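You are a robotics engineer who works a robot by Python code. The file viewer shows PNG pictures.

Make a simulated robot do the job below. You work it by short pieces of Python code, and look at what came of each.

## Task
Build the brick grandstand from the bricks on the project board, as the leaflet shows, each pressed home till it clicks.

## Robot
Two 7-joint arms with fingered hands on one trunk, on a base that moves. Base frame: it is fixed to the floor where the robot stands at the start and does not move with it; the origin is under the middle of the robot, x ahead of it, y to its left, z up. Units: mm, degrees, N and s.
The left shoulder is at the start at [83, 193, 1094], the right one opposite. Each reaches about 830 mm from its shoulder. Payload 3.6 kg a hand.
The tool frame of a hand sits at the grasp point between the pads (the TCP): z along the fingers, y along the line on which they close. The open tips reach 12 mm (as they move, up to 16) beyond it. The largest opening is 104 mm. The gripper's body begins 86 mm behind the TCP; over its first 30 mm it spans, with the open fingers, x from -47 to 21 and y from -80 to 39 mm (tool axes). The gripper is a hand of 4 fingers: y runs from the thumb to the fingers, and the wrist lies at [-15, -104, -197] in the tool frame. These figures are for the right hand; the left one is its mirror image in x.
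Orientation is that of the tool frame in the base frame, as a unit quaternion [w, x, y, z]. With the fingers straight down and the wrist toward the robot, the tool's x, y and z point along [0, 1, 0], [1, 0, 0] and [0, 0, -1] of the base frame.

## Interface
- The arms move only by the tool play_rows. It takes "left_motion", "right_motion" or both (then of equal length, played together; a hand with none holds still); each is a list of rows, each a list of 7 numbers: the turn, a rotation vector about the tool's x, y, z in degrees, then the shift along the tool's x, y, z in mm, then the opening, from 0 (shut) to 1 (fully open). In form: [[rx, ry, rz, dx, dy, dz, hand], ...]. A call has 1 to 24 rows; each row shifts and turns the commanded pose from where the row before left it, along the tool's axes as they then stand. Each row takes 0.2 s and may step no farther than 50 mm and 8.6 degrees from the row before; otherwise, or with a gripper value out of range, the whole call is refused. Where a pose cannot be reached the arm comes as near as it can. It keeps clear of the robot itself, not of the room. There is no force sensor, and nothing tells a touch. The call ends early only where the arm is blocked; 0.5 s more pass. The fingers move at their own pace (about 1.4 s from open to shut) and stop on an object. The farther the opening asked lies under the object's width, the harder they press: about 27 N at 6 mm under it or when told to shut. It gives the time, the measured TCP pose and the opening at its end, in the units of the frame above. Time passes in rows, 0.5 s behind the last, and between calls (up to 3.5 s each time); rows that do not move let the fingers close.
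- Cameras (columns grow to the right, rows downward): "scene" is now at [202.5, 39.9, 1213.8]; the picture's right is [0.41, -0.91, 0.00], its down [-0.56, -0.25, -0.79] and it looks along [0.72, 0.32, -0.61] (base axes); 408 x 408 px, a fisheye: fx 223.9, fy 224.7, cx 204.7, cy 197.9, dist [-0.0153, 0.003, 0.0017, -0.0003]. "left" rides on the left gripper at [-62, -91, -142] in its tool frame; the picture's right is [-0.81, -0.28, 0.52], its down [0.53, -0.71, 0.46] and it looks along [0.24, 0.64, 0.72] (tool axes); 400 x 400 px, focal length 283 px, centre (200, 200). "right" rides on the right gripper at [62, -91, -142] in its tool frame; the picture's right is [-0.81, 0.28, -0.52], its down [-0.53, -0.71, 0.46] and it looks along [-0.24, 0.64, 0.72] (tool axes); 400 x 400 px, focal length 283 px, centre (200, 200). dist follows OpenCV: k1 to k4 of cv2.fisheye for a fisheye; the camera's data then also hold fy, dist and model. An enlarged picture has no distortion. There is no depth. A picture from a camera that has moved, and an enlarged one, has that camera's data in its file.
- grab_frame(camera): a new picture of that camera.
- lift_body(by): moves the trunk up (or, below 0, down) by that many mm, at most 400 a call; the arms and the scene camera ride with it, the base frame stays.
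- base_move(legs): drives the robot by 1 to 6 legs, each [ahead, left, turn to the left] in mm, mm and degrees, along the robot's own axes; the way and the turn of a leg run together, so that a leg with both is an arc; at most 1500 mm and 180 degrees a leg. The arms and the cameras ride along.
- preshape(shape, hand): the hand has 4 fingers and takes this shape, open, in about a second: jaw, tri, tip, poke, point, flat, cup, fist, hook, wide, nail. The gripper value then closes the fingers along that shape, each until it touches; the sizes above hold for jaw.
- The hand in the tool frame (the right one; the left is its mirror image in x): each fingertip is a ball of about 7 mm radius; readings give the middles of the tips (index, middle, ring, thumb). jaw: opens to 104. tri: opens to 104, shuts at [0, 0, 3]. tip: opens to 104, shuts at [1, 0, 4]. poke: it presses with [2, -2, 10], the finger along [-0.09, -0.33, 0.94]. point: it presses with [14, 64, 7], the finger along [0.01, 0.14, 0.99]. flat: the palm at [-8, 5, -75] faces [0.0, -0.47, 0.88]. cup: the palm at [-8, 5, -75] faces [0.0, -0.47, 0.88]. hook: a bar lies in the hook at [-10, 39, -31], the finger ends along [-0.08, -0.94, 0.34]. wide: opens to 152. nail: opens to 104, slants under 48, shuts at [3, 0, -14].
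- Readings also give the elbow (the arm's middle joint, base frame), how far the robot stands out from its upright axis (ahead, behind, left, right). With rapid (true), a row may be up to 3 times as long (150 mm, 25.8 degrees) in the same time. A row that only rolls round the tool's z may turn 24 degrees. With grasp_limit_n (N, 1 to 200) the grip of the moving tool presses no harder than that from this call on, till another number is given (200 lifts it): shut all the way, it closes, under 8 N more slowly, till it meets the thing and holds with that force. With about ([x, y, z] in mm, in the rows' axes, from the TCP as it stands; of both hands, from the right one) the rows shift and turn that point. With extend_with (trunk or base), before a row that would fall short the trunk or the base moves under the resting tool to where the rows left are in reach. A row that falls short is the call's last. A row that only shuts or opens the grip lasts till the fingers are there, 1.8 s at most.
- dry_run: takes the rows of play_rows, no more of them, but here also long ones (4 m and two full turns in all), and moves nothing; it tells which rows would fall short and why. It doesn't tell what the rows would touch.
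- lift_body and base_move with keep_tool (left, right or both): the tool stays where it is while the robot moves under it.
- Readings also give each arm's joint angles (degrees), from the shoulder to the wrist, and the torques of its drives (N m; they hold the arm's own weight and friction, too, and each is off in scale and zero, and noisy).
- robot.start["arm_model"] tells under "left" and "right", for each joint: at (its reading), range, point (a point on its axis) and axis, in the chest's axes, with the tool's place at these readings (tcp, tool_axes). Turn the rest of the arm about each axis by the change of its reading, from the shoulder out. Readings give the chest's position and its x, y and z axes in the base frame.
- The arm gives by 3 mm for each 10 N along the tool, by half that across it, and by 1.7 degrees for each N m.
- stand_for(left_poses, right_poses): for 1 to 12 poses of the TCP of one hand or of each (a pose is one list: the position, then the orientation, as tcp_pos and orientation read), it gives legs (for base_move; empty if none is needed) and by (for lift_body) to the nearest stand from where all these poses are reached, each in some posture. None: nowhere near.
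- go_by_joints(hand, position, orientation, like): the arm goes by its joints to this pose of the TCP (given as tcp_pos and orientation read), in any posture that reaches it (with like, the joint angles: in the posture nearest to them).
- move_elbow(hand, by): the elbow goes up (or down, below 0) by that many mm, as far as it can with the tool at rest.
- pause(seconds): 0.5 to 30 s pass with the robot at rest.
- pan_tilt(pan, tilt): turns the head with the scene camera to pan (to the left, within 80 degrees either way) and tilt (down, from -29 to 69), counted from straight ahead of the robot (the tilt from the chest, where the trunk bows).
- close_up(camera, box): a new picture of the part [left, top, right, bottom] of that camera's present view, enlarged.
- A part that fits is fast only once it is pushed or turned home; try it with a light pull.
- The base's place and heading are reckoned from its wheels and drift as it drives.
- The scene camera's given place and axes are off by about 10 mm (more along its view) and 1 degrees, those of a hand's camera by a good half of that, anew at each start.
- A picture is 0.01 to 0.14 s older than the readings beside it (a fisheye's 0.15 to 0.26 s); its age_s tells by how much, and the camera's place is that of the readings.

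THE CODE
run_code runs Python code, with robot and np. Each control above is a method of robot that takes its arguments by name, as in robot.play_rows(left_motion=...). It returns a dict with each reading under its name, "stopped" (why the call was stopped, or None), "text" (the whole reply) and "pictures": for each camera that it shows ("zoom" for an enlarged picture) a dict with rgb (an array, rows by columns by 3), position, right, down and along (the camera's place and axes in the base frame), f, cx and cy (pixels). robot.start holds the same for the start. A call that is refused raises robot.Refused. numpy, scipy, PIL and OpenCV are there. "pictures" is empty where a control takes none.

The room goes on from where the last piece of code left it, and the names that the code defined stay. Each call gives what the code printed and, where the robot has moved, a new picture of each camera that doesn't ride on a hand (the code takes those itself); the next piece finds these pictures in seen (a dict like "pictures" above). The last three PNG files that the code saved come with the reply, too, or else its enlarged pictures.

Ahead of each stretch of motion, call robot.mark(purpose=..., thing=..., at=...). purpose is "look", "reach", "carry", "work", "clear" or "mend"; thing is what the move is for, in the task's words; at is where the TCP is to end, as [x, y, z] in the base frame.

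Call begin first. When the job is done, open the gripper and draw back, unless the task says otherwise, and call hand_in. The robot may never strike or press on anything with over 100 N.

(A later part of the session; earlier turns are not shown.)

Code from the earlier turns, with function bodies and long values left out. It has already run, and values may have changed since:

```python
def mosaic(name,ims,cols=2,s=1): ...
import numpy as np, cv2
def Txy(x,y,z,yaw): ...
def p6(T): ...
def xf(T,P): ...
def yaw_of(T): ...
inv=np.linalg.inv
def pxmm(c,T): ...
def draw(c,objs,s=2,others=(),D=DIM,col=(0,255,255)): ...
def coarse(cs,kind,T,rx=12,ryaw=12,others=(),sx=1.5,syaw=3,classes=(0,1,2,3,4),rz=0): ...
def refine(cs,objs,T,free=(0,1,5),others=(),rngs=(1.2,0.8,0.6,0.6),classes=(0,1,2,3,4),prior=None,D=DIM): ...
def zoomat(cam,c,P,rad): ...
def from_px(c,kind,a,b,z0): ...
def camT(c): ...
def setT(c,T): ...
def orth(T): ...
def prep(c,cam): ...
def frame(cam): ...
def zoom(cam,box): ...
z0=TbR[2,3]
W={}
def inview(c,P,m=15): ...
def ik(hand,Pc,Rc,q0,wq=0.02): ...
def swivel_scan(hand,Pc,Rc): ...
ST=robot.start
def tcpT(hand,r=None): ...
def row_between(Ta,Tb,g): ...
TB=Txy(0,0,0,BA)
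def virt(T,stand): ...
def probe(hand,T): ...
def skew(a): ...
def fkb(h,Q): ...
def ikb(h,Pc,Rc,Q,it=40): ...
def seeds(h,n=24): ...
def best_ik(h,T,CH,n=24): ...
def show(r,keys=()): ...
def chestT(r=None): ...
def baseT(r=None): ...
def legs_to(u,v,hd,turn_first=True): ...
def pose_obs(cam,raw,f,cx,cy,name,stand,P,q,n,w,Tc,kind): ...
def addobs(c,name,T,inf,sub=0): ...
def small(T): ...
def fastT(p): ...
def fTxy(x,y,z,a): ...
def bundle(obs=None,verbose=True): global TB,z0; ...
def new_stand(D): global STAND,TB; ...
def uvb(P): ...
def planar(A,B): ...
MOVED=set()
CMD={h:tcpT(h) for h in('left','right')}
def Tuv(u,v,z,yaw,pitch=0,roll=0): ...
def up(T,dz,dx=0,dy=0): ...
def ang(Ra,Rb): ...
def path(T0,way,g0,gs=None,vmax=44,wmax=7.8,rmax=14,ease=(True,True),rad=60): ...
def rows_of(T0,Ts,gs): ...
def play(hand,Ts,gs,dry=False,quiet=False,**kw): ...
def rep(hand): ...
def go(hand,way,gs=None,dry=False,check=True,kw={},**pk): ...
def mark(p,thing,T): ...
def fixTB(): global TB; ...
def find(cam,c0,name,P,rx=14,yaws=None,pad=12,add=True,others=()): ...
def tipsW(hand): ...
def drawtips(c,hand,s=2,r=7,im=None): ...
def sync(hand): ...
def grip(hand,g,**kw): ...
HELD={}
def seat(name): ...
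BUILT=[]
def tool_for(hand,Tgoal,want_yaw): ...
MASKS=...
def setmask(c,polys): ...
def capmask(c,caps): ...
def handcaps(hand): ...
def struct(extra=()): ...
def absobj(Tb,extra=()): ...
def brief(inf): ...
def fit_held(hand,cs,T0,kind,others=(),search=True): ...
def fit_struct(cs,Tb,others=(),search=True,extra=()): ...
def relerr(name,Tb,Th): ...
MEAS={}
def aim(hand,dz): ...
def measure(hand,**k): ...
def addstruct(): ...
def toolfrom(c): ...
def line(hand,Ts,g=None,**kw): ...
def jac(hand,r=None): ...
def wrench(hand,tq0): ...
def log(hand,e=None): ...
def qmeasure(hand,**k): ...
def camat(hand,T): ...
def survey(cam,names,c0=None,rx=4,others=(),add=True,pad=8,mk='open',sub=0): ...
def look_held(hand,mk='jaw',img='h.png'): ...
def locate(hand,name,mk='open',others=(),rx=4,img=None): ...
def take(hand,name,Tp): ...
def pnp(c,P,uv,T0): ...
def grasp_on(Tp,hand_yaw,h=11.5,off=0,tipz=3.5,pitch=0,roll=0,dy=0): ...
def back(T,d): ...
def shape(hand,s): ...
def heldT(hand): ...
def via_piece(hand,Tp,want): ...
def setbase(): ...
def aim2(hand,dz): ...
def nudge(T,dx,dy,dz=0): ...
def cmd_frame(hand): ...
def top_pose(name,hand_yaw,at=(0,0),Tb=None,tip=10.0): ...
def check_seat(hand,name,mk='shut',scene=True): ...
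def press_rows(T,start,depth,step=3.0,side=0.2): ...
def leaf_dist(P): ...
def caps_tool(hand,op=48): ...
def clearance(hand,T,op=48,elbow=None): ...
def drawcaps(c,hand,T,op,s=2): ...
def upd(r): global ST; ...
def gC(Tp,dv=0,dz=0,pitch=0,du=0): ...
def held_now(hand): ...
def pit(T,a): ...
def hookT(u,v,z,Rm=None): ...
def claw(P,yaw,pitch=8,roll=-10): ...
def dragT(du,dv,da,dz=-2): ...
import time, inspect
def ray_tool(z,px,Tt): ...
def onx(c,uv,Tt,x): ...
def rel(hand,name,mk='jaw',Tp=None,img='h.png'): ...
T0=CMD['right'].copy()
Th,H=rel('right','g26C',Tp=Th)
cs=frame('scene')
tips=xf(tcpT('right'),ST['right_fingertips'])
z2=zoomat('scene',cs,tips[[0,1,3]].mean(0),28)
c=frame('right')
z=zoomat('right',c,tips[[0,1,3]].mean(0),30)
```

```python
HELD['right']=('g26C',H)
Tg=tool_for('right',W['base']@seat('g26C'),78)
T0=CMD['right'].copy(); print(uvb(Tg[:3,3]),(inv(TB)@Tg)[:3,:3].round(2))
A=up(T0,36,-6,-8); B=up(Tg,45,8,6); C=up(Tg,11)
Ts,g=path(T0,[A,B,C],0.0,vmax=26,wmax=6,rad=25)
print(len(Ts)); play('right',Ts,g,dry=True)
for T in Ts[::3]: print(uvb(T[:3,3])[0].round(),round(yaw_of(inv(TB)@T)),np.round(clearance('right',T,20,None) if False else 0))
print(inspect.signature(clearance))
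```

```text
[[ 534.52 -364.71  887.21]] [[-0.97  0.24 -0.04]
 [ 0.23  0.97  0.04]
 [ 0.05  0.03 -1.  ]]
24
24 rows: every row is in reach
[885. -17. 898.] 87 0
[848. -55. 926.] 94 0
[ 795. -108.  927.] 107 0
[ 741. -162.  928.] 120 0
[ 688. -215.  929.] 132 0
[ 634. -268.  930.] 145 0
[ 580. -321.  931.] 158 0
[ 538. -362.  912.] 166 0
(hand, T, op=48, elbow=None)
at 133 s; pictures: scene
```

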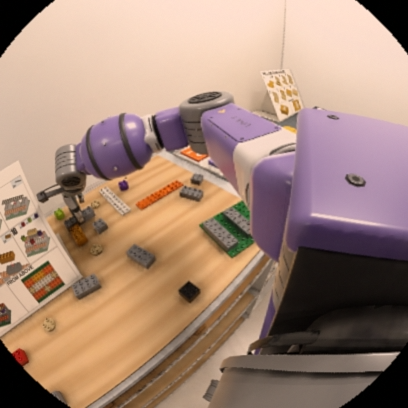

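```python
A=up(T0,40,0,-2); B=up(Tg,45,4,3); C=up(Tg,12)
Ts,g=path(T0,[A,B,C],0.0,vmax=27,wmax=6,rad=18)
print(len(Ts),[clearance('right',T,20) for T in Ts[:8:2]])
mark('carry','grey 2x6 brick',Tg)
play('right',Ts,g)
Th,H=rel('right','g26C'); HELD['right']=('g26C',H)
```

```text
24 [{'panel': (-1, 'cam'), 'strut': (76, 'cam'), 'wall': (91, 'ring')}, {'panel': (35, 'cam'), 'strut': (105, 'cam'), 'wall': (103, 'ring')}, {'panel': (98, 'cam'), 'strut': (171, 'cam'), 'wall': (136, 'ring')}, {'panel': (141, 'palm'), 'strut': (220, 'finger'), 'wall': (170, 'ring')}]
right t 137.6 uv [ 530.96 -366.22  900.1 ] meas-cmd(tool) [ 3.15 -2.27 -0.81 -0.03  0.44  0.04] w 18.5 q [124.2, 126.0, -106.5, 90.5, 125.1, -84.6, -95.8] elb [ 269. -381. 1149.] chest z 1184.7
g26C n 297/321 rms 0.70 sd [0.19 0.34 0.38 0.44 0.38 0.26] uv [ 528.9 -366.6  876.9] tilt [ -0.17  -0.77 168.12] 
 tips in piece [[5.9, -18.9, 17.7], [-12.5, -19.0, 17.7], [-2.3, 17.1, 17.9]] w 18.5 tips [[9.0, 15.2, 4.6], [-9.4, 15.9, 3.6], [-0.4, -20.5, 2.9]] tq [-1.33, -2.39, 5.5, 0.37, 0.58, -0.02, 0.21]
at 138 s; pictures: scene, h.png
```

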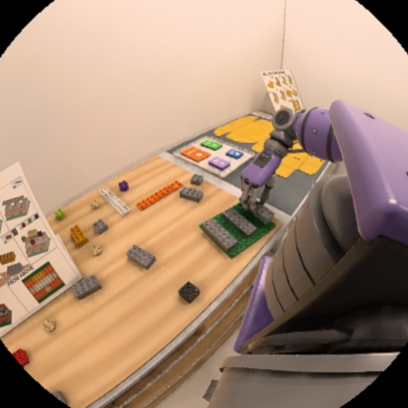

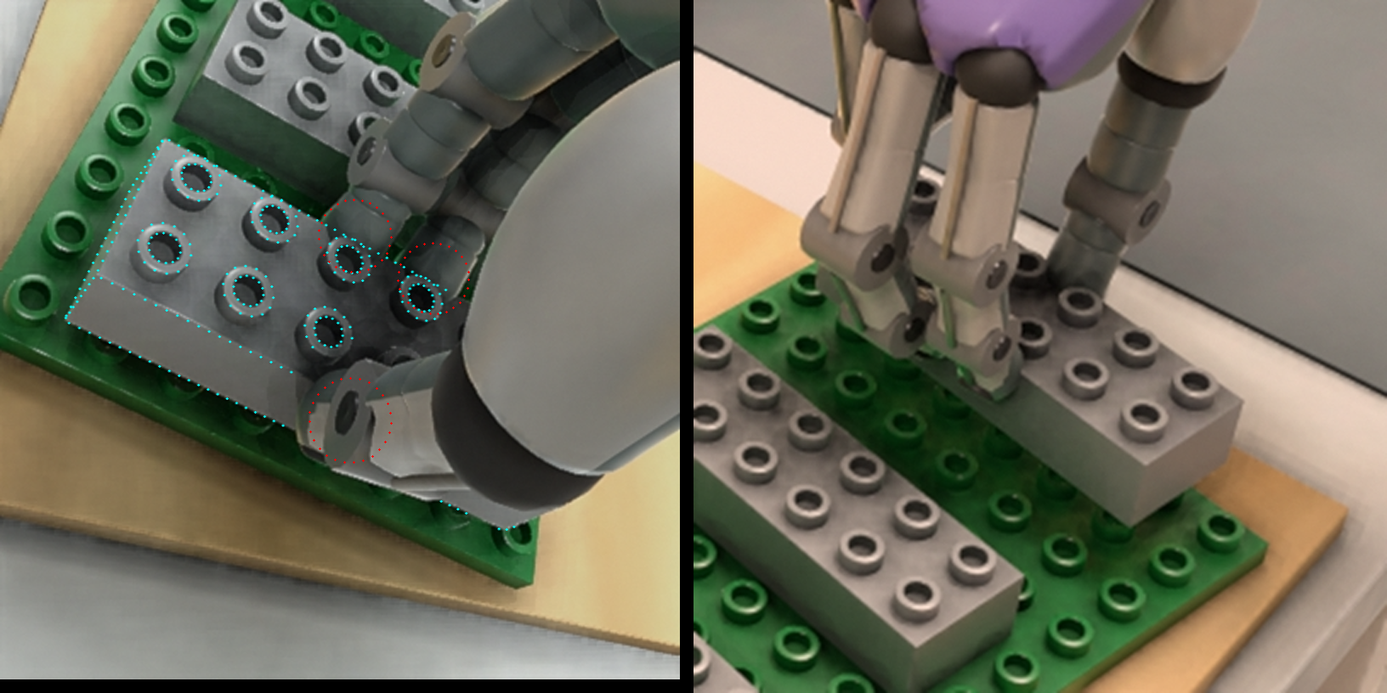

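```python
e=measure('right',mk='jaw'); print(e)
```

```text
held n 607/642 rms 0.70 sd [0.13 0.25 0.29 0.31 0.26 0.18] moved in hand [-0.02 -0.03 -0.01 -0.08  0.01  0.  ]
struct n 1603/1786 rms 0.80 sd [0.05 0.12 0.11 0.08 0.1  0.06] vs map [-0.05 -1.62 -2.08  0.12  0.1  -0.16]
ERR hand cam [-1.98  1.65 13.31  0.5  -0.17  0.03]
ERR scene    [-0.73  0.27 13.07  0.11 -0.33  0.43] n 1086/1172 rms 0.70 sd [0.26 0.33 0.43 0.09 0.08 0.06] | n 252/302 rms 0.55 sd [0.78 1.13 1.16 0.46 0.38 0.34]
[-1.98  1.65 13.31  0.5  -0.17  0.03]
at 138 s; pictures: m.png
```

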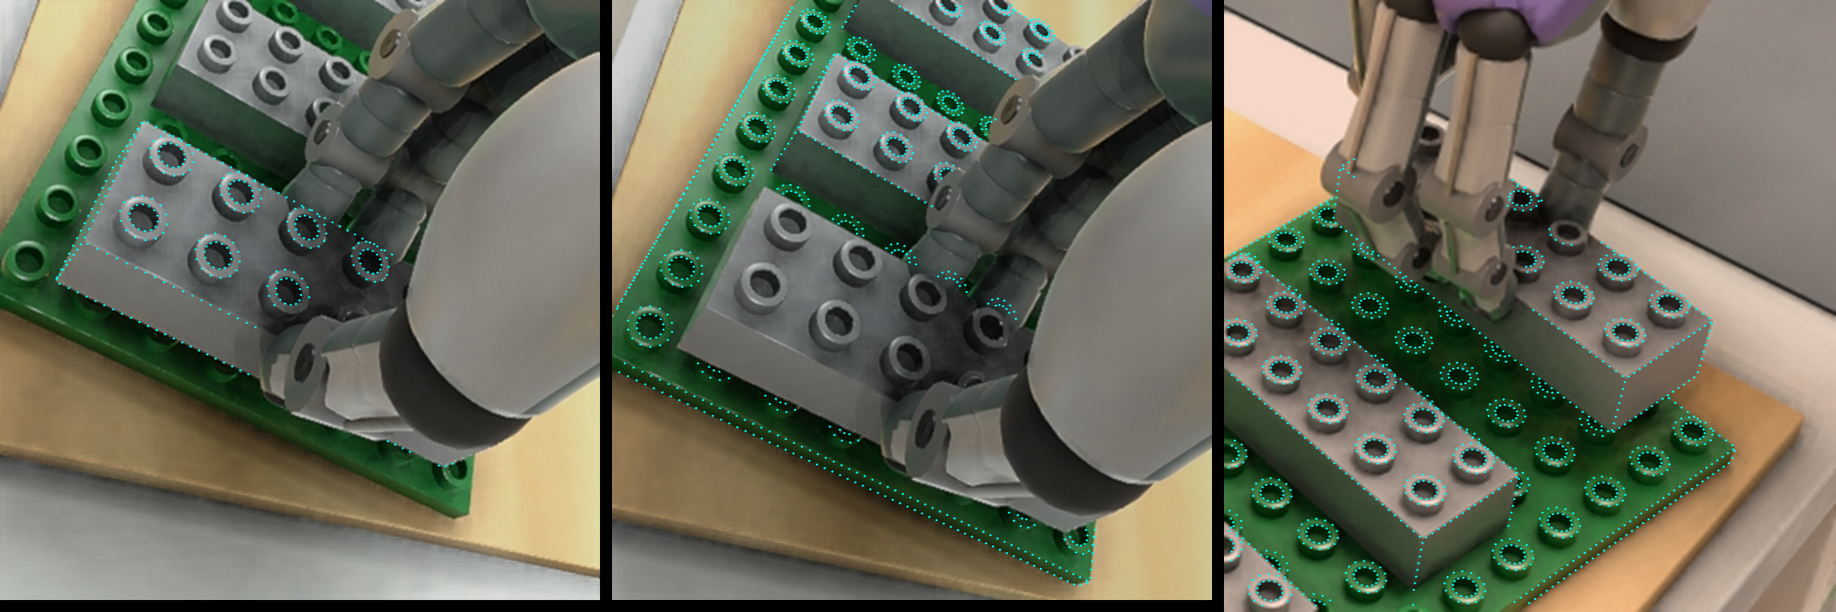

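```python
Ta=aim('right',5.8)
line('right',[up(Ta,3),Ta])
e=measure('right',mk='jaw')
```

```text
right t 138.3 uv [ 533.68 -365.66  891.2 ] meas-cmd(tool) [ 2.68  0.28  0.62 -0.09  0.54  0.11] w 18.5 q [124.5, 125.2, -107.9, 89.5, 124.8, -83.8, -96.4] elb [ 269. -377. 1146.] chest z 1184.7
held n 593/641 rms 0.71 sd [0.14 0.23 0.27 0.31 0.28 0.18] moved in hand [-0.1  -0.09 -0.08 -0.04  0.18 -0.09]
struct n 1534/1673 rms 0.84 sd [0.05 0.14 0.13 0.08 0.11 0.06] vs map [ 1.64 -0.6  -2.2   0.13 -0.02 -0.11]
ERR hand cam [-0.2  -0.75  5.2   0.07  0.03 -0.07]
ERR scene    [ 0.66 -2.19  4.44 -0.41 -0.18  0.29] n 1130/1193 rms 0.70 sd [0.25 0.32 0.41 0.09 0.08 0.06] | n 249/298 rms 0.60 sd [0.95 1.41 1.46 0.49 0.43 0.39]
at 138 s; pictures: scene, m.png
```

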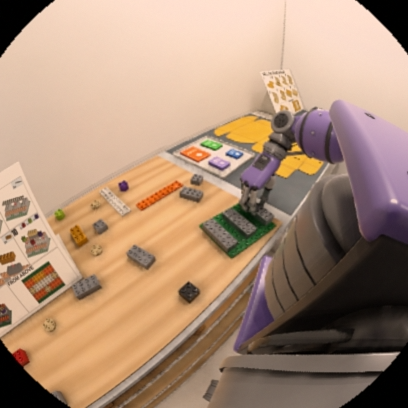

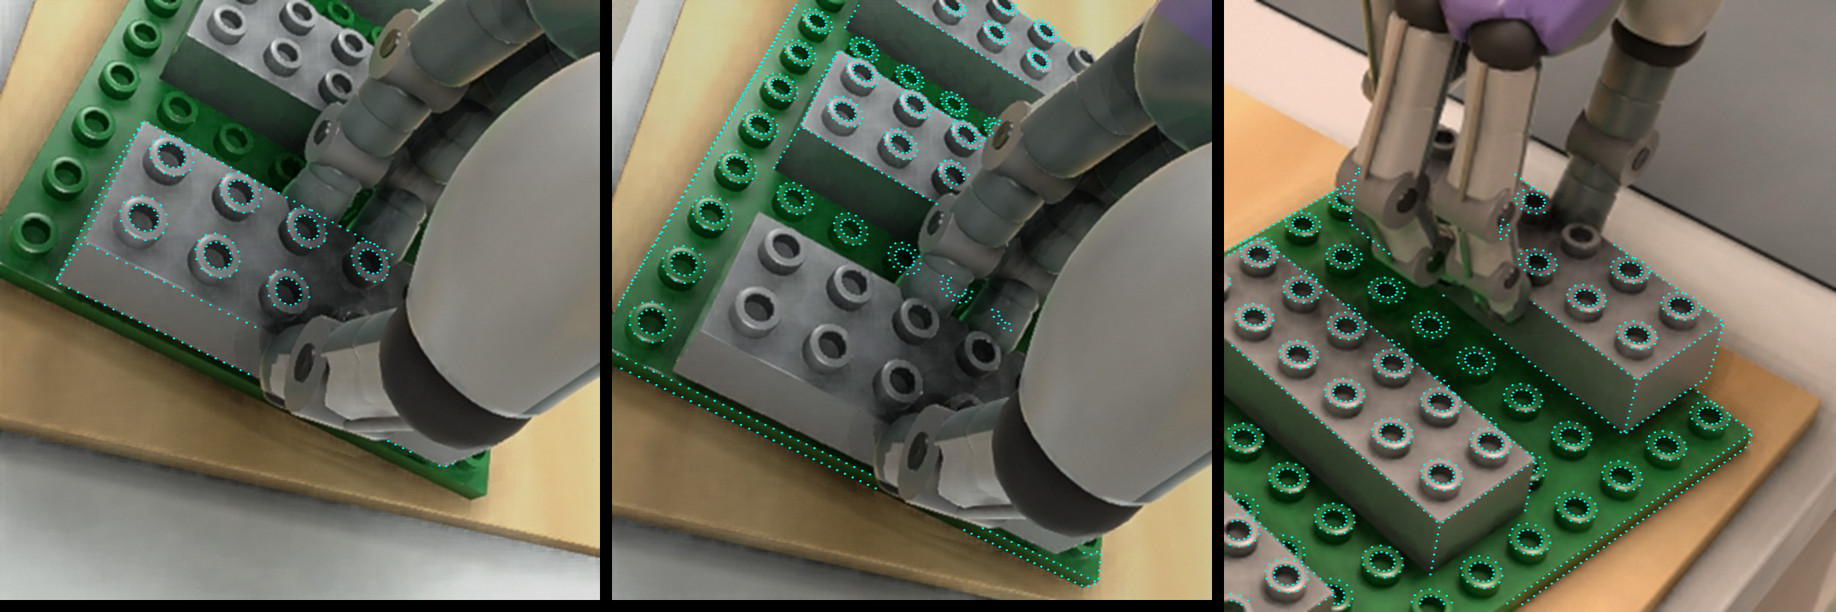

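```python
def aimb(hand,dz,b=(0.1,0.3)):
    T=aim(hand,dz); T[:3,3]+=MEAS['Tb'][:3,:3]@[b[0],b[1],0]; return T
line('right',[aimb('right',z) for z in (5.3,4.6,3.5,2.3,1.2)])
e=measure('right',mk='jaw'); print(ST['right_fingertips'])
```

```text
right t 139.8 uv [ 536.59 -363.58  893.8 ] meas-cmd(tool) [ 0.95  2.07 -6.04 -0.5   0.43  0.29] w 18.9 q [124.5, 125.1, -107.7, 89.7, 125.1, -83.7, -96.2] elb [ 268. -378. 1146.] chest z 1185.5
held n 457/671 rms 1.22 sd [0.14 0.29 0.39 0.56 0.37 0.25] moved in hand [ 2.46  0.94 -3.83  4.22  1.74 -1.32]
struct n 1593/1763 rms 0.86 sd [0.05 0.13 0.13 0.08 0.11 0.06] vs map [ 0.61 -0.22 -0.45  0.09  0.06 -0.41]
ERR hand cam [ 0.41  0.95  2.23 -3.9  -2.06 -1.24]
ERR scene    [-0.37  1.05  1.92 -4.06 -0.33 -1.59] n 1134/1202 rms 0.70 sd [0.25 0.32 0.41 0.09 0.08 0.06] | n 182/334 rms 1.22 sd [0.93 1.1  1.43 0.76 0.56 0.41]
[[8.1, 13.6, 3.9], [-9.4, 15.9, 3.6], [-26.0, -5.1, -63.9], [-0.4, -20.5, 2.9]]
at 140 s; pictures: scene, m.png
```

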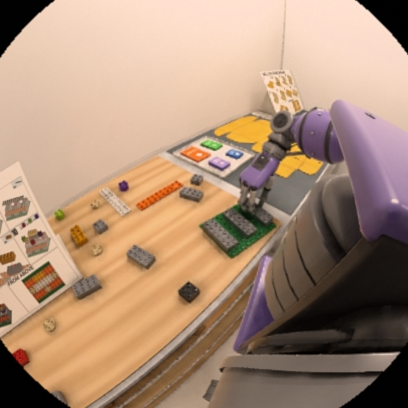

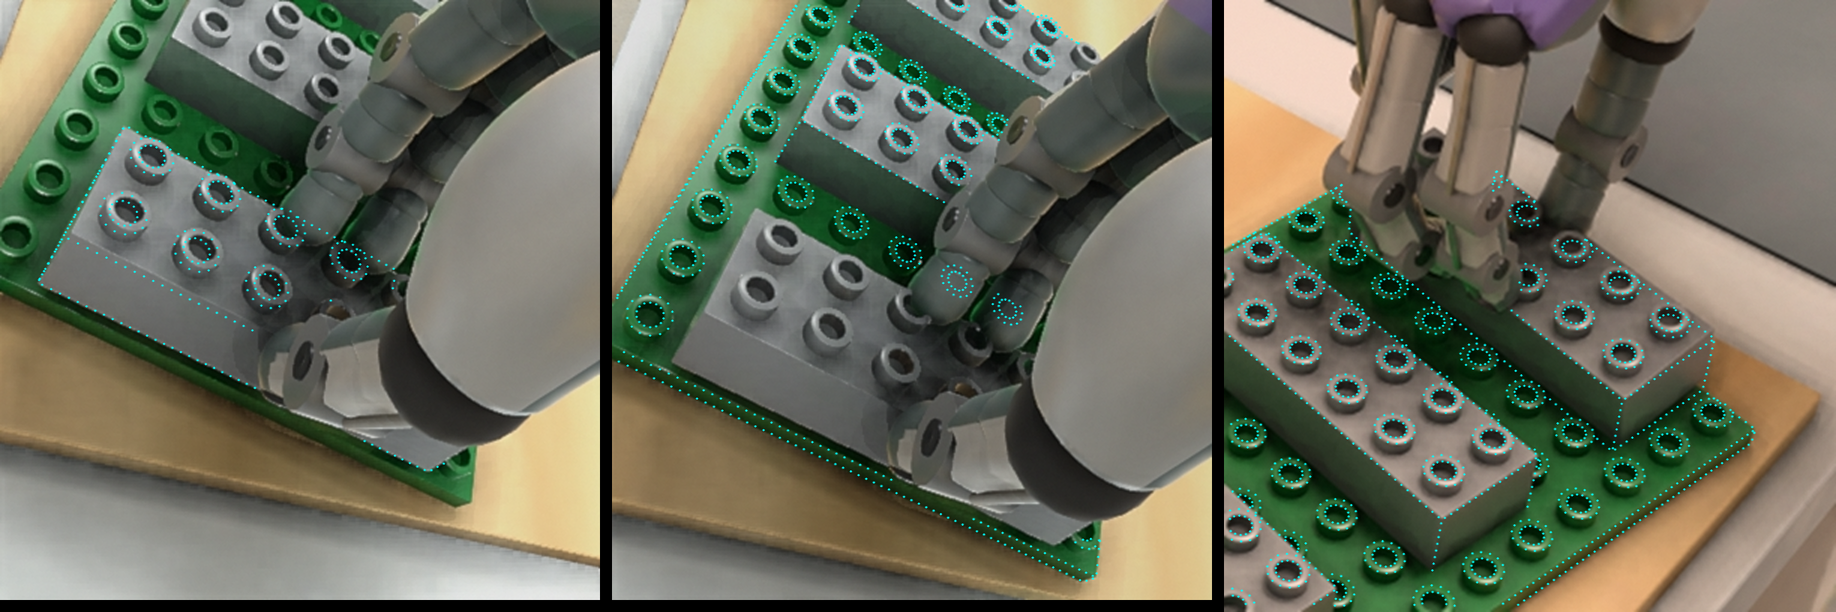

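```python
setbase()
Tc=tcpT('right'); Tp_=top_pose('g26C',78)
mark('work','grey 2x6 brick',Tp_)
Ts=[up(CMD['right'],4),up(Tc,2),up(Tc,9),up(Tp_,7),up(Tp_,7),up(Tp_,6)]
play('right',Ts,[0.32,0.32,0.25,0.03,0.03,0.03],grasp_limit_n=200)
Tt=toolfrom(frame('right')); HELD['right']=('g26C',inv(Tt)@W['base']@seat('g26C')@Txy(0,0,2.5,0))
e=measure('right',mk='shut'); print(ST['right_fingertips'])
```

```text
right t 141.5 uv [ 527.92 -365.52  905.3 ] meas-cmd(tool) [ 3.51  1.04 -0.46 -0.13  0.34  0.34] w 6.4 q [123.2, 128.2, -104.3, 93.7, 123.2, -83.6, -96.8] elb [ 256. -375. 1150.] chest z 1183.8
held n 598/629 rms 0.89 sd [0.17 0.22 0.32 0.31 0.28 0.18] moved in hand [-0.69  1.03 -1.82 -1.19 -0.93 -0.2 ]
struct n 1325/1407 rms 0.71 sd [0.06 0.12 0.12 0.09 0.11 0.06] vs map [-1.26  0.54  0.31  0.21  0.08  0.14]
ERR hand cam [ 0.41  0.5   0.6  -1.4  -1.01 -0.33]
ERR scene    [ 1.48 -2.09 -1.35 -2.18 -0.42  0.28] n 1140/1206 rms 0.70 sd [0.25 0.32 0.41 0.09 0.08 0.06] | n 288/326 rms 0.68 sd [0.95 1.22 1.45 0.44 0.38 0.34]
[[7.9, 10.1, 3.0], [-8.5, 8.9, 2.6], [-25.3, -6.8, -55.9], [1.3, -5.9, 1.8]]
at 141 s; pictures: scene, m.png
```

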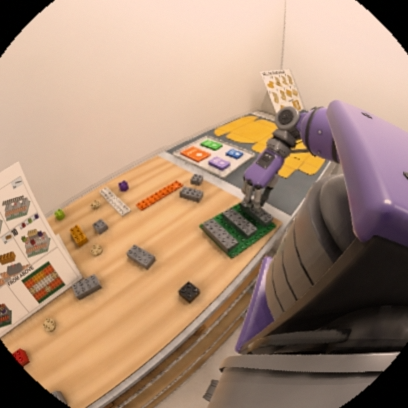

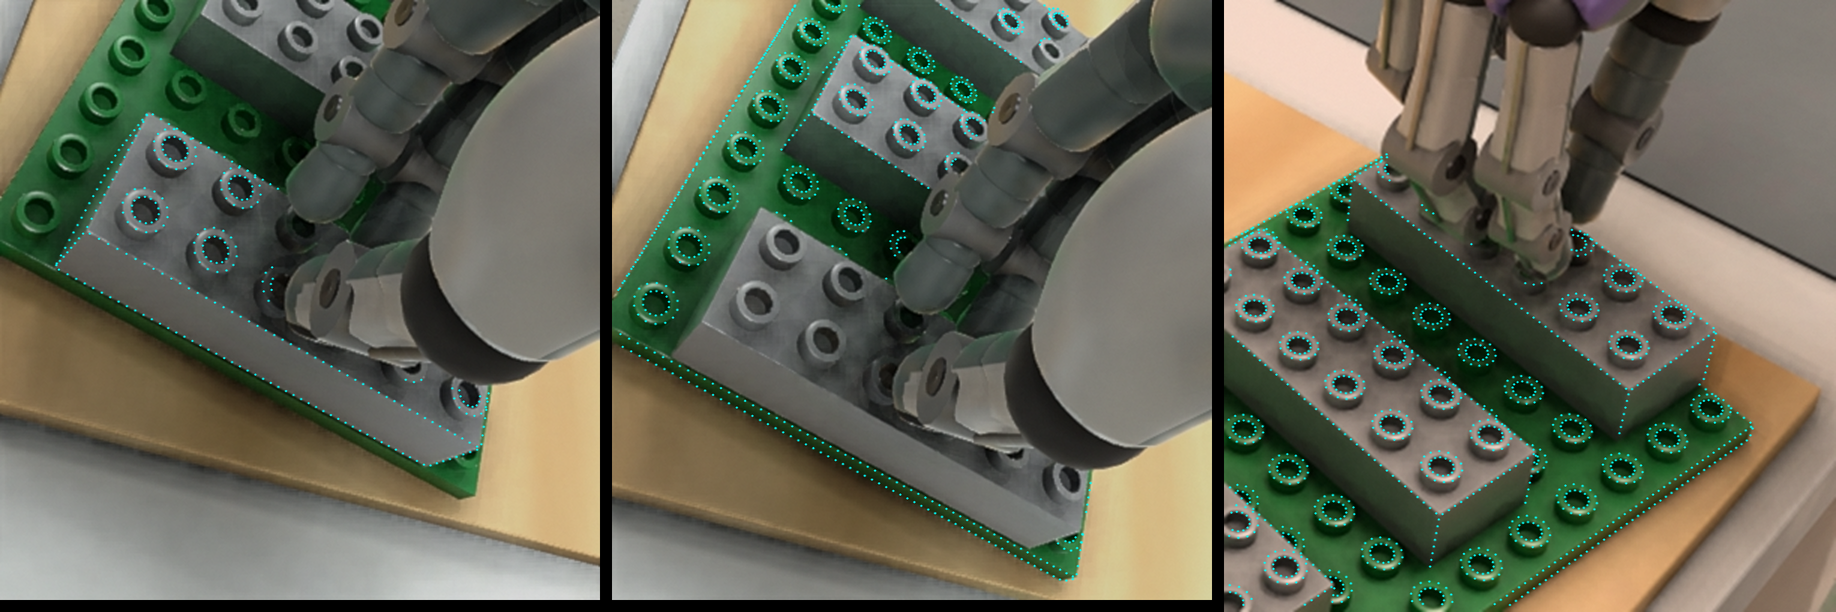

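```python
setbase()
def cmdof(hand,T):
    "commanded pose for a wanted true pose, by the present offset between the two"
    Tt=MEAS['Tt']; D=MEAS['cmd'][:3,3]-Tt[:3,3]; T=T.copy(); T[:3,3]+=D*[1,1,0]; return T
Tp_=cmdof('right',top_pose('g26C',78))
tq0=np.array(ST['right_joint torques'])
line('right',press_rows(Tp_,5,11,side=0)+[up(Tp_,-11)])
print(wrench('right',tq0), ST['right_fingertips'])
line('right',[up(Tp_,-3),up(Tp_,4),up(Tp_,8)])
e=check_seat('right','g26C')
```

```text
right t 143.4 uv [ 530.51 -367.23  892.8 ] meas-cmd(tool) [ 2.52  0.45 -4.65  0.04 -0.69  0.7 ] w 2.9 q [124.1, 127.9, -106.5, 93.1, 122.9, -81.4, -98.3] elb [ 256. -375. 1147.] chest z 1184.7
(array([-5.1 ,  0.23, -9.46]), array([-1.15,  1.35, -3.97, -0.04, -1.31, -0.92,  0.24])) [[8.2, 1.4, 0.8], [-9.6, 0.7, -0.6], [-25.2, -7.1, -60.5], [0.1, 7.6, -2.1]]
right t 144.6 uv [ 530.51 -369.13  906.6 ] meas-cmd(tool) [ 2.13 -1.41  0.55 -0.13  0.34  0.24] w 4.1 q [122.8, 127.8, -103.8, 93.3, 123.6, -83.7, -96.8] elb [ 254. -376. 1152.] chest z 1183.8
ERR hand cam [-3.28  3.58 -1.25  1.39 -1.35  1.54]
ERR scene    [-3.83  3.48 -1.26  1.41 -1.09  0.9 ] n 279/1228 rms 1.13
at 145 s; pictures: scene, m.png
```

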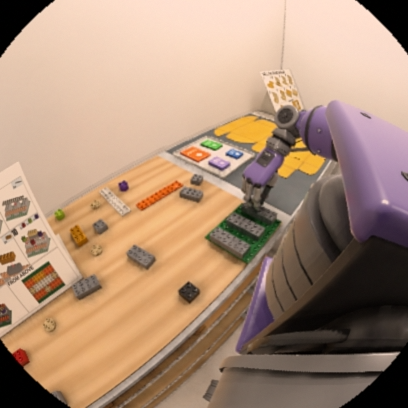

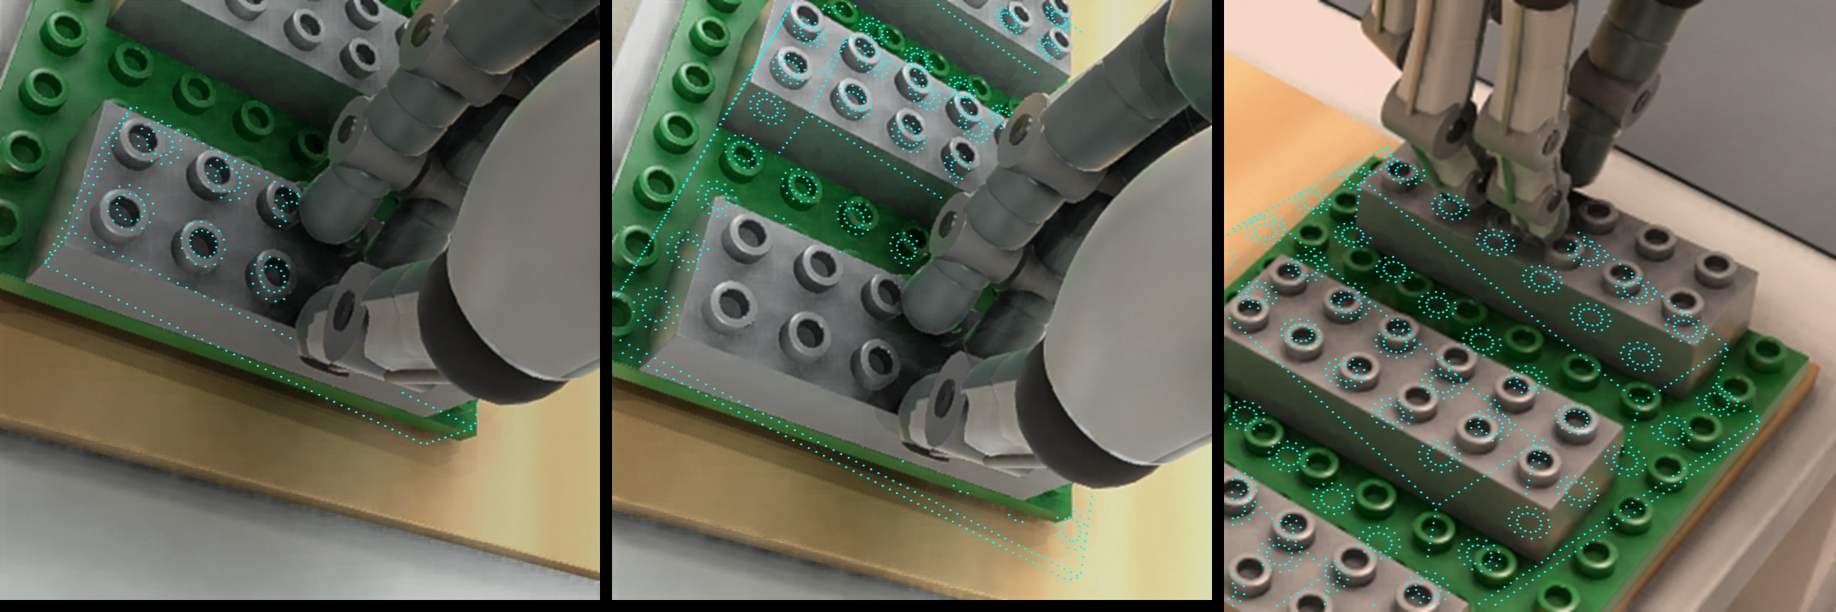

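```python
cs=frame('scene'); z3=zoomat('scene',cs,W['base'][:3,3],125)
z3m=capmask(z3,handcaps('right'))
T,s_=coarse([z3m],'base',W['base'],rx=24,ryaw=20,sx=2,syaw=2); print(s_,p6(inv(W['base'])@T))
mosaic('m.png',[draw(z3m,absobj(T,['g26C']),2),cv2.resize(z3['rgb'],(816,816),interpolation=cv2.INTER_CUBIC)],2,1.1)
```

```text
0.18026523844689826 [-20.  -4.   0.   0.   0.  12.]
at 145 s; pictures: m.png
```

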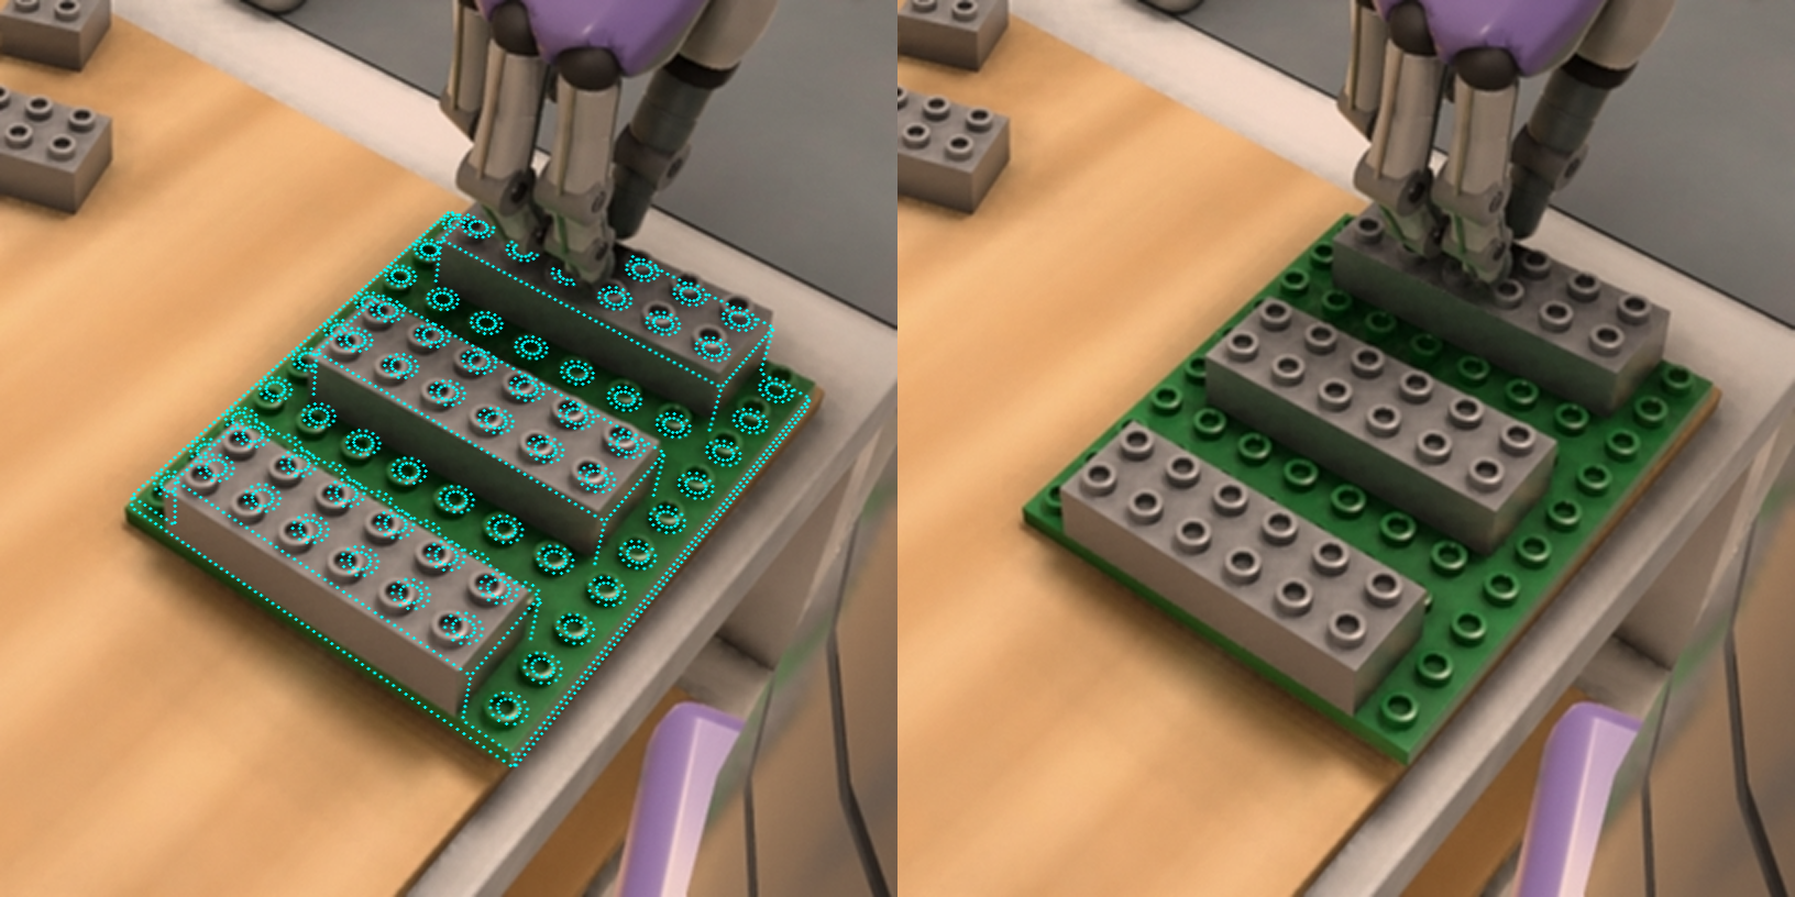

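```python
Wb_old=W['base'].copy()
T2,s_=coarse([z3m],'base',T,rx=5,ryaw=5,sx=1,syaw=1,others=[('b26',T@seat(n)) for n in('g26A','g26B','g26C')]); print(s_,p6(inv(Wb_old)@T2))
T3,inf=fit_struct([z3m],T2,extra=['g26C'],search=False); print(brief(inf),p6(inv(Wb_old)@T3))
W['base']=Txy(*T3[:2,3],Wb_old[2,3],yaw_of(T3))
Tt=toolfrom(frame('right')); HELD['right']=('g26C',inv(Tt)@W['base']@seat('g26C')@Txy(0,0,0.5,0))
e=measure('right',mk='shut'); print(uvb(MEAS['Tb'][:3,3]),yaw_of(inv(TB)@MEAS['Tb']))
```

```text
0.3370651623531366 [-20.21  -3.02   0.     0.     0.    12.  ]
n 1202/2458 rms 1.63 sd [0.27 0.55 0.63 0.13 0.14 0.08] [-21.4   -2.11   1.4   -0.13   0.76  11.87]
held n 573/608 rms 0.67 sd [0.19 0.21 0.34 0.29 0.31 0.17] moved in hand [-0.52  0.79  5.93 -1.2   3.34 -0.67]
struct n 837/1732 rms 1.25 sd [0.1  0.23 0.25 0.17 0.19 0.08] vs map [ 0.5   2.54  0.89  0.01  1.03 -0.88]
ERR hand cam [-0.2  -1.76  5.54 -1.23  2.3   0.2 ]
ERR scene    [-0.95 -1.8   4.94 -0.55  2.97 -0.41] n 566/1225 rms 1.22 sd [0.28 0.57 0.66 0.14 0.14 0.09] | n 102/359 rms 1.01 sd [0.65 1.34 1.25 1.2  0.6  0.67]
[[ 522.62 -298.98  861.54]] -1.0234610875310048
at 145 s; pictures: m.png
```

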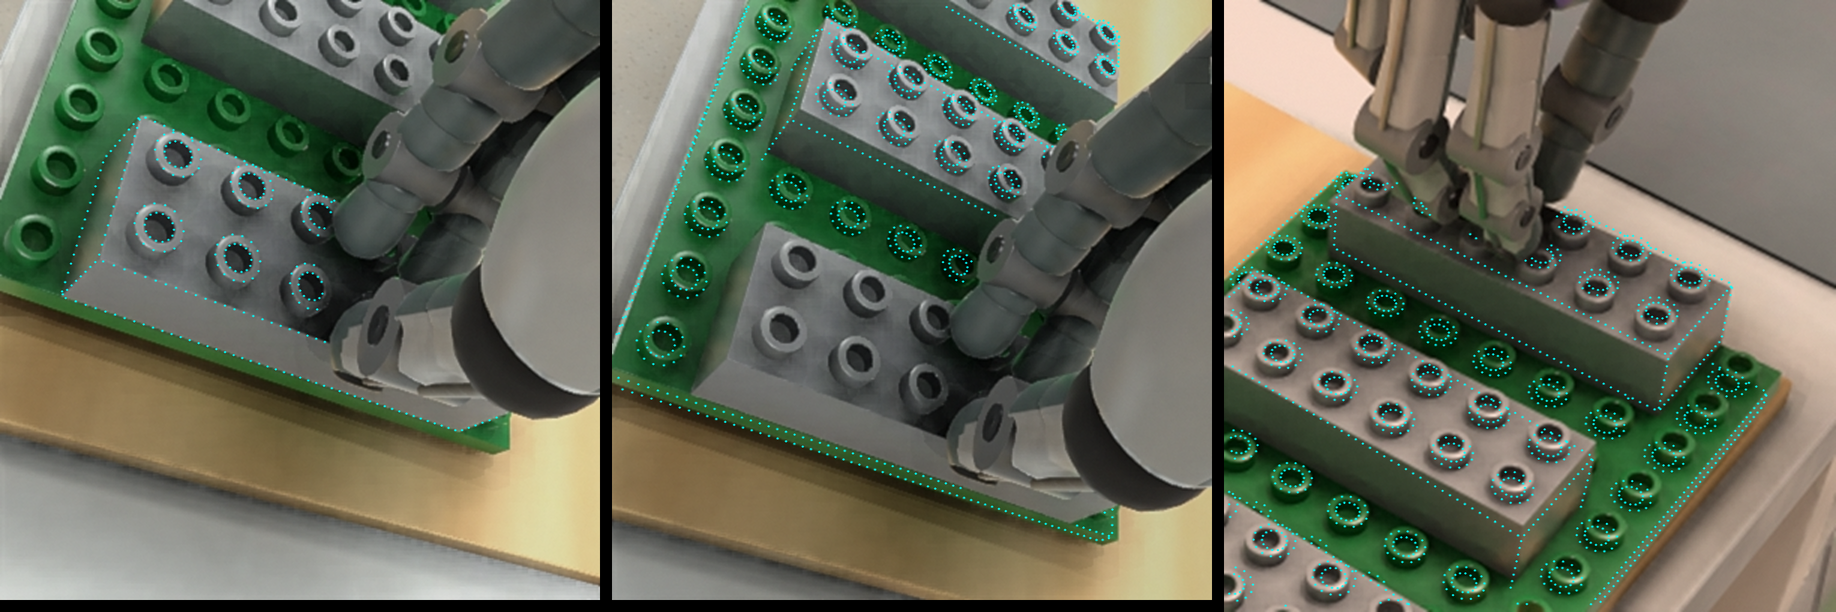

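```python
Th=MEAS['Th']; Tb0=min([Th@Txy(0,0,0,a)@inv(seat('g26C')) for a in(0,180)],key=lambda T:ang(T[:3,:3],W['base'][:3,:3]))
cs_=[setmask(MEAS['z1'],MASKS['shut']),setmask(MEAS['z2'],MASKS['shut'])]
Tb,inf=refine(cs_,struct(['g26C']),Tb0,free=range(6),rngs=(2,1.6,1.2,0.9,0.7,0.6),prior=[8,8,8,10,10,10]); print(brief(inf),p6(inv(W['base'])@Tb))
Tb1,inf=refine(cs_,struct(),Tb,free=range(6),others=[('b26',Th)],rngs=(1.2,0.9,0.7,0.6),prior=[8,8,8,10,10,10]); print(brief(inf),p6(inv(W['base'])@Tb1),'ERR',relerr('g26C',Tb1,Th))
print('corner heights',xf(Tb1,[[64,80,0],[-64,80,0],[64,-80,0],[-64,-80,0]])[:,2]-z0)
print('corners uv',uvb(xf(Tb1,[[64,80,0],[-64,80,0],[64,-80,0],[-64,-80,0]])))
print('tips in brick',xf(inv(Tb1@seat('g26C'))@toolfrom(frame('right')),ST['right_fingertips']).round(1),ST['right_fingertips'])
mosaic('m.png',[draw(cs_[1],absobj(Tb1,['g26C']),2),cv2.resize(zoomat('scene',frame('scene'),Th[:3,3]+[0,0,25],35)['rgb'],(816,816))],2,1.1)
```

```text
n 1944/2102 rms 0.80 sd [0.06 0.11 0.11 0.06 0.07 0.04] [-0.78  0.11  5.33 -1.46  3.81 -0.49]
n 1566/1703 rms 0.84 sd [0.07 0.13 0.12 0.08 0.09 0.05] [-0.73  0.28  5.19 -1.39  3.79 -0.47] ERR [ 0.37  0.38 -0.28  0.2  -0.44 -0.19]
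corner heights [ 0.98  9.43  4.9  13.35]
corners uv [[ 586.04 -222.    859.66]
 [ 458.32 -220.53  868.11]
 [ 584.45 -381.95  863.58]
 [ 456.74 -380.47  872.03]]
tips in brick [[ -0.7   4.5  30.9]
 [ 17.    1.9  31.5]
 [ 26.3 -17.9  90.7]
 [  5.4  -5.8  33.1]] [[9.6, 6.8, 2.8], [-8.3, 7.9, 3.2], [-24.8, -7.2, -55.8], [1.4, -1.9, 0.7]]
at 145 s; pictures: m.png
```

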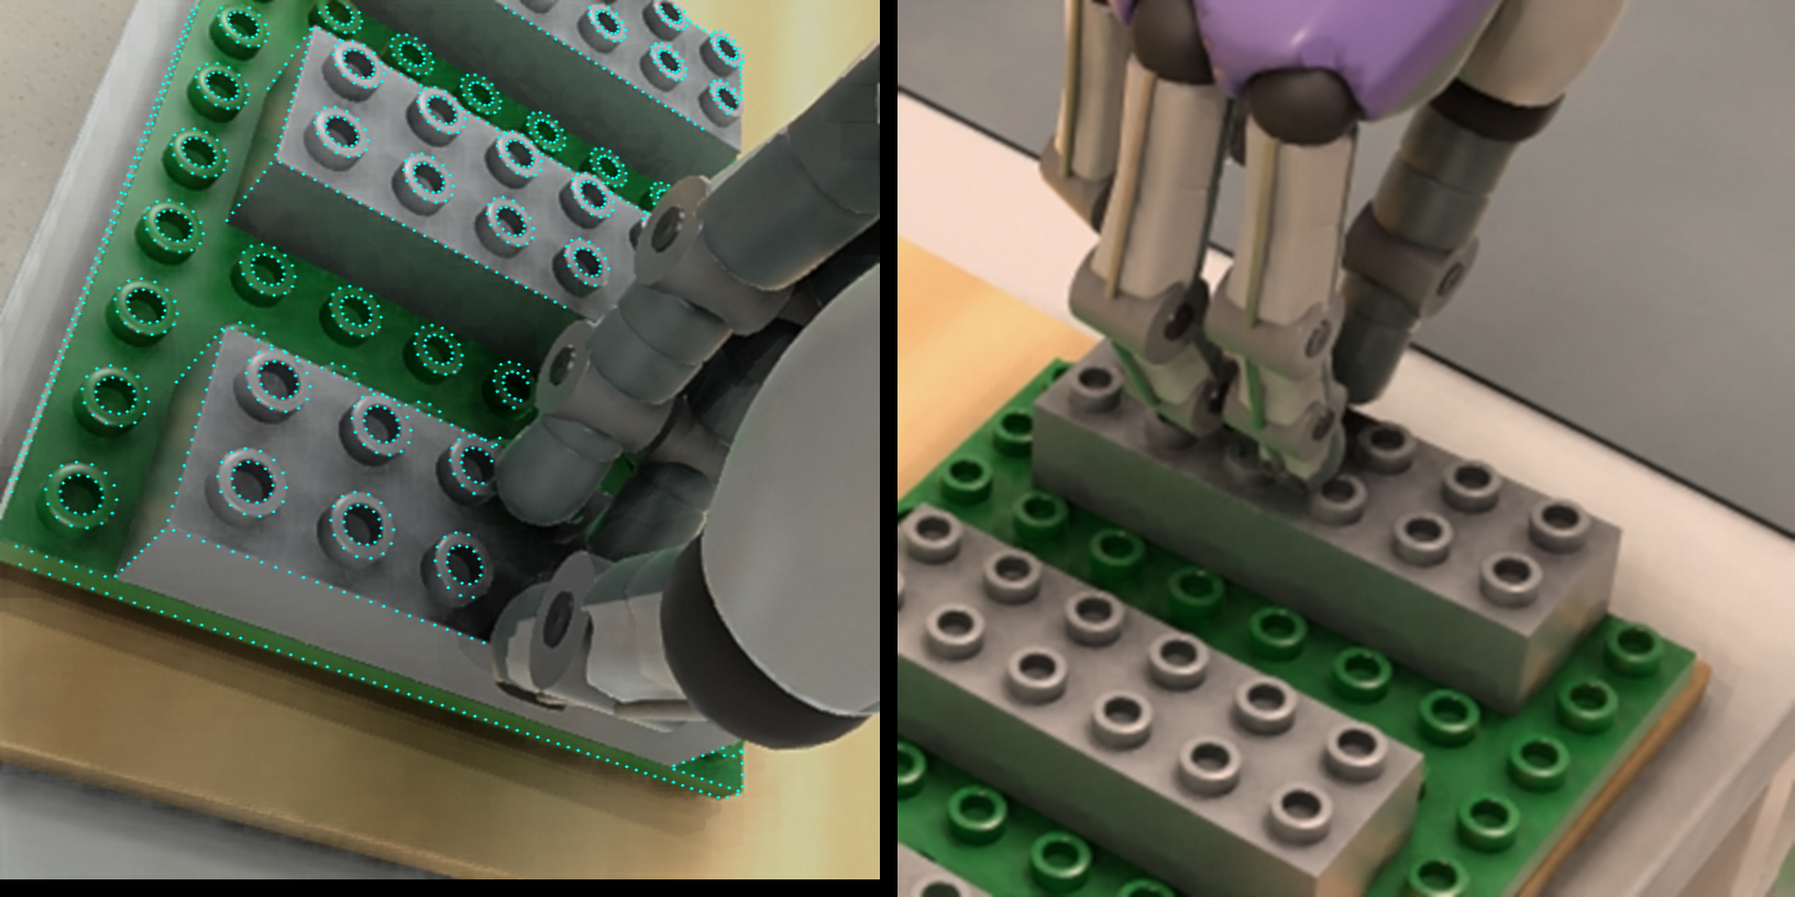

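```python
BUILT.append('g26C'); HELD.pop('right',None)
T0=CMD['right'].copy(); Hb=inv(toolfrom(frame('right')))@Tb1
mark('mend','base plate',up(T0,-9,22,2))
line('right',[up(T0,-1,3,0),up(T0,-2,9,1),up(T0,-3,16,2),up(T0,-5,21,2),up(T0,-7,22,2),up(T0,-8.5,22,2)])
def fitall(hand,Tb0,mk='shut',tilt=True,img='m.png',extra=()):
    c0=frame(hand); z2=setmask(zoomat(hand,c0,Tb0[:3,3]+[0,0,10],85),MASKS[mk])
    T,s_=coarse([z2],'base',Tb0,rx=6,ryaw=4,sx=1,syaw=1,others=[(k,Tb0@T) for k,T in struct(extra)[1:]])
    T,inf=refine([z2],struct(extra),T,free=range(6),rngs=(2,1.6,1.2,0.9,0.7,0.6),prior=[8,8,8,10,10,10] if tilt else [8,8,4,.4,.4,3])
    print(round(s_,2),brief(inf),'uv',uvb(T[:3,3])[0],'rot',p6(inv(TB)@T)[3:],'corner h',(xf(T,[[64,80,0],[-64,80,0],[64,-80,0],[-64,-80,0]])[:,2]-z0).round(1))
    z3=zoomat('scene',frame('scene'),T[:3,3]+[0,0,20],115)
    mosaic(img,[draw(z2,absobj(T,extra),2),cv2.resize(z3['rgb'],(816,816),interpolation=cv2.INTER_CUBIC)],2,1.0); return T
Tg=toolfrom(frame('right'))@Hb; Tg=Txy(*Tg[:2,3],z0+0.5,yaw_of(Tg))
Tb=fitall('right',Tg); print(ST['right_fingertips'])
```

```text
right t 146.7 uv [ 552.72 -364.56  898.5 ] meas-cmd(tool) [ 2.46  1.14  0.15 -0.25  0.33  0.13] w 2.9 q [125.4, 124.1, -106.6, 90.4, 123.0, -82.6, -96.3] elb [ 274. -381. 1148.] chest z 1186.4
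0.51 n 1621/1764 rms 0.86 sd [0.07 0.17 0.17 0.08 0.08 0.04] uv [ 541.04 -298.4   858.81] rot [0.13 0.17 1.92] corner h [ 0.1  0.5 -0.2  0.1]
[[9.5, 8.6, 4.0], [-8.3, 7.9, 3.2], [-25.3, -6.7, -55.3], [0.8, -9.9, 3.3]]
at 147 s; pictures: scene, m.png
```

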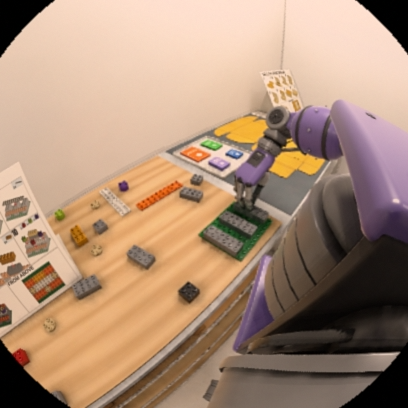

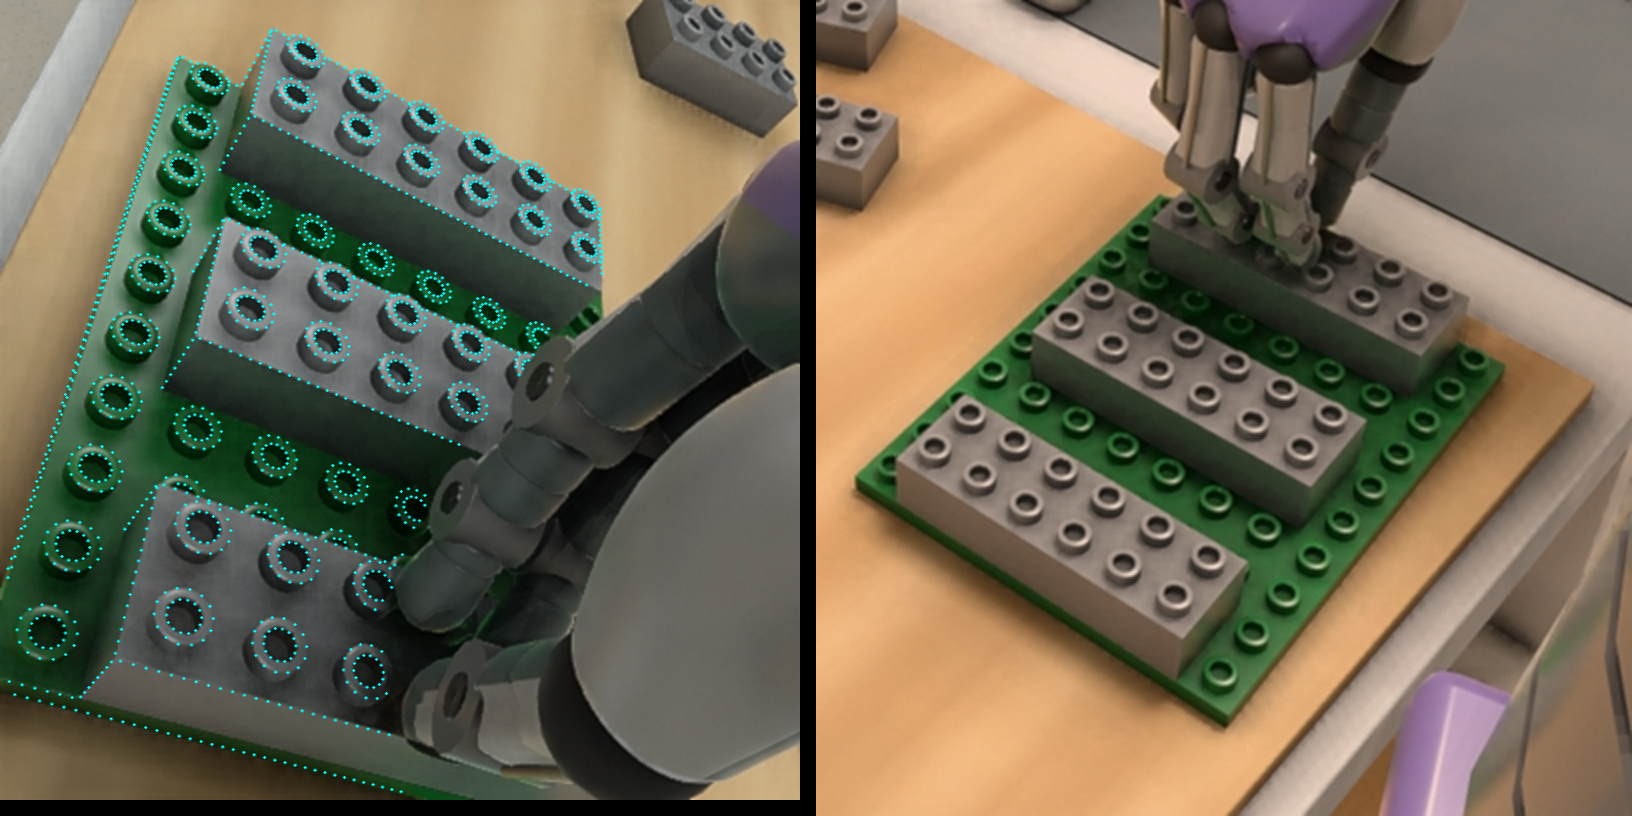

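```python
T0=CMD['right'].copy(); mark('clear','grey 2x6 brick',up(T0,22))
line('right',[up(T0,3),up(T0,10),up(T0,22)])
Tb=fitall('right',Tb); print(ST['right_fingertips'])
W['base']=Txy(*Tb[:3,3],yaw_of(Tb))
e=check_seat('right','g26C') if False else None
```

```text
right t 147.8 uv [ 551.95 -366.52  919.3 ] meas-cmd(tool) [ 2.8  -0.93  1.35 -0.13  0.34  0.24] w 5.6 q [124.0, 124.6, -102.3, 91.4, 123.3, -85.1, -94.3] elb [ 276. -380. 1153.] chest z 1186.3
0.23 n 620/1862 rms 1.16 sd [0.1  0.36 0.44 0.2  0.17 0.08] uv [ 544.92 -303.21  859.8 ] rot [-0.41  0.61  0.69] corner h [-0.1  1.2  1.   2.4]
[[9.5, 8.6, 4.0], [-8.4, 8.8, 4.1], [-25.3, -6.7, -55.3], [-0.3, -9.5, 1.7]]
at 148 s; pictures: scene, m.png
```

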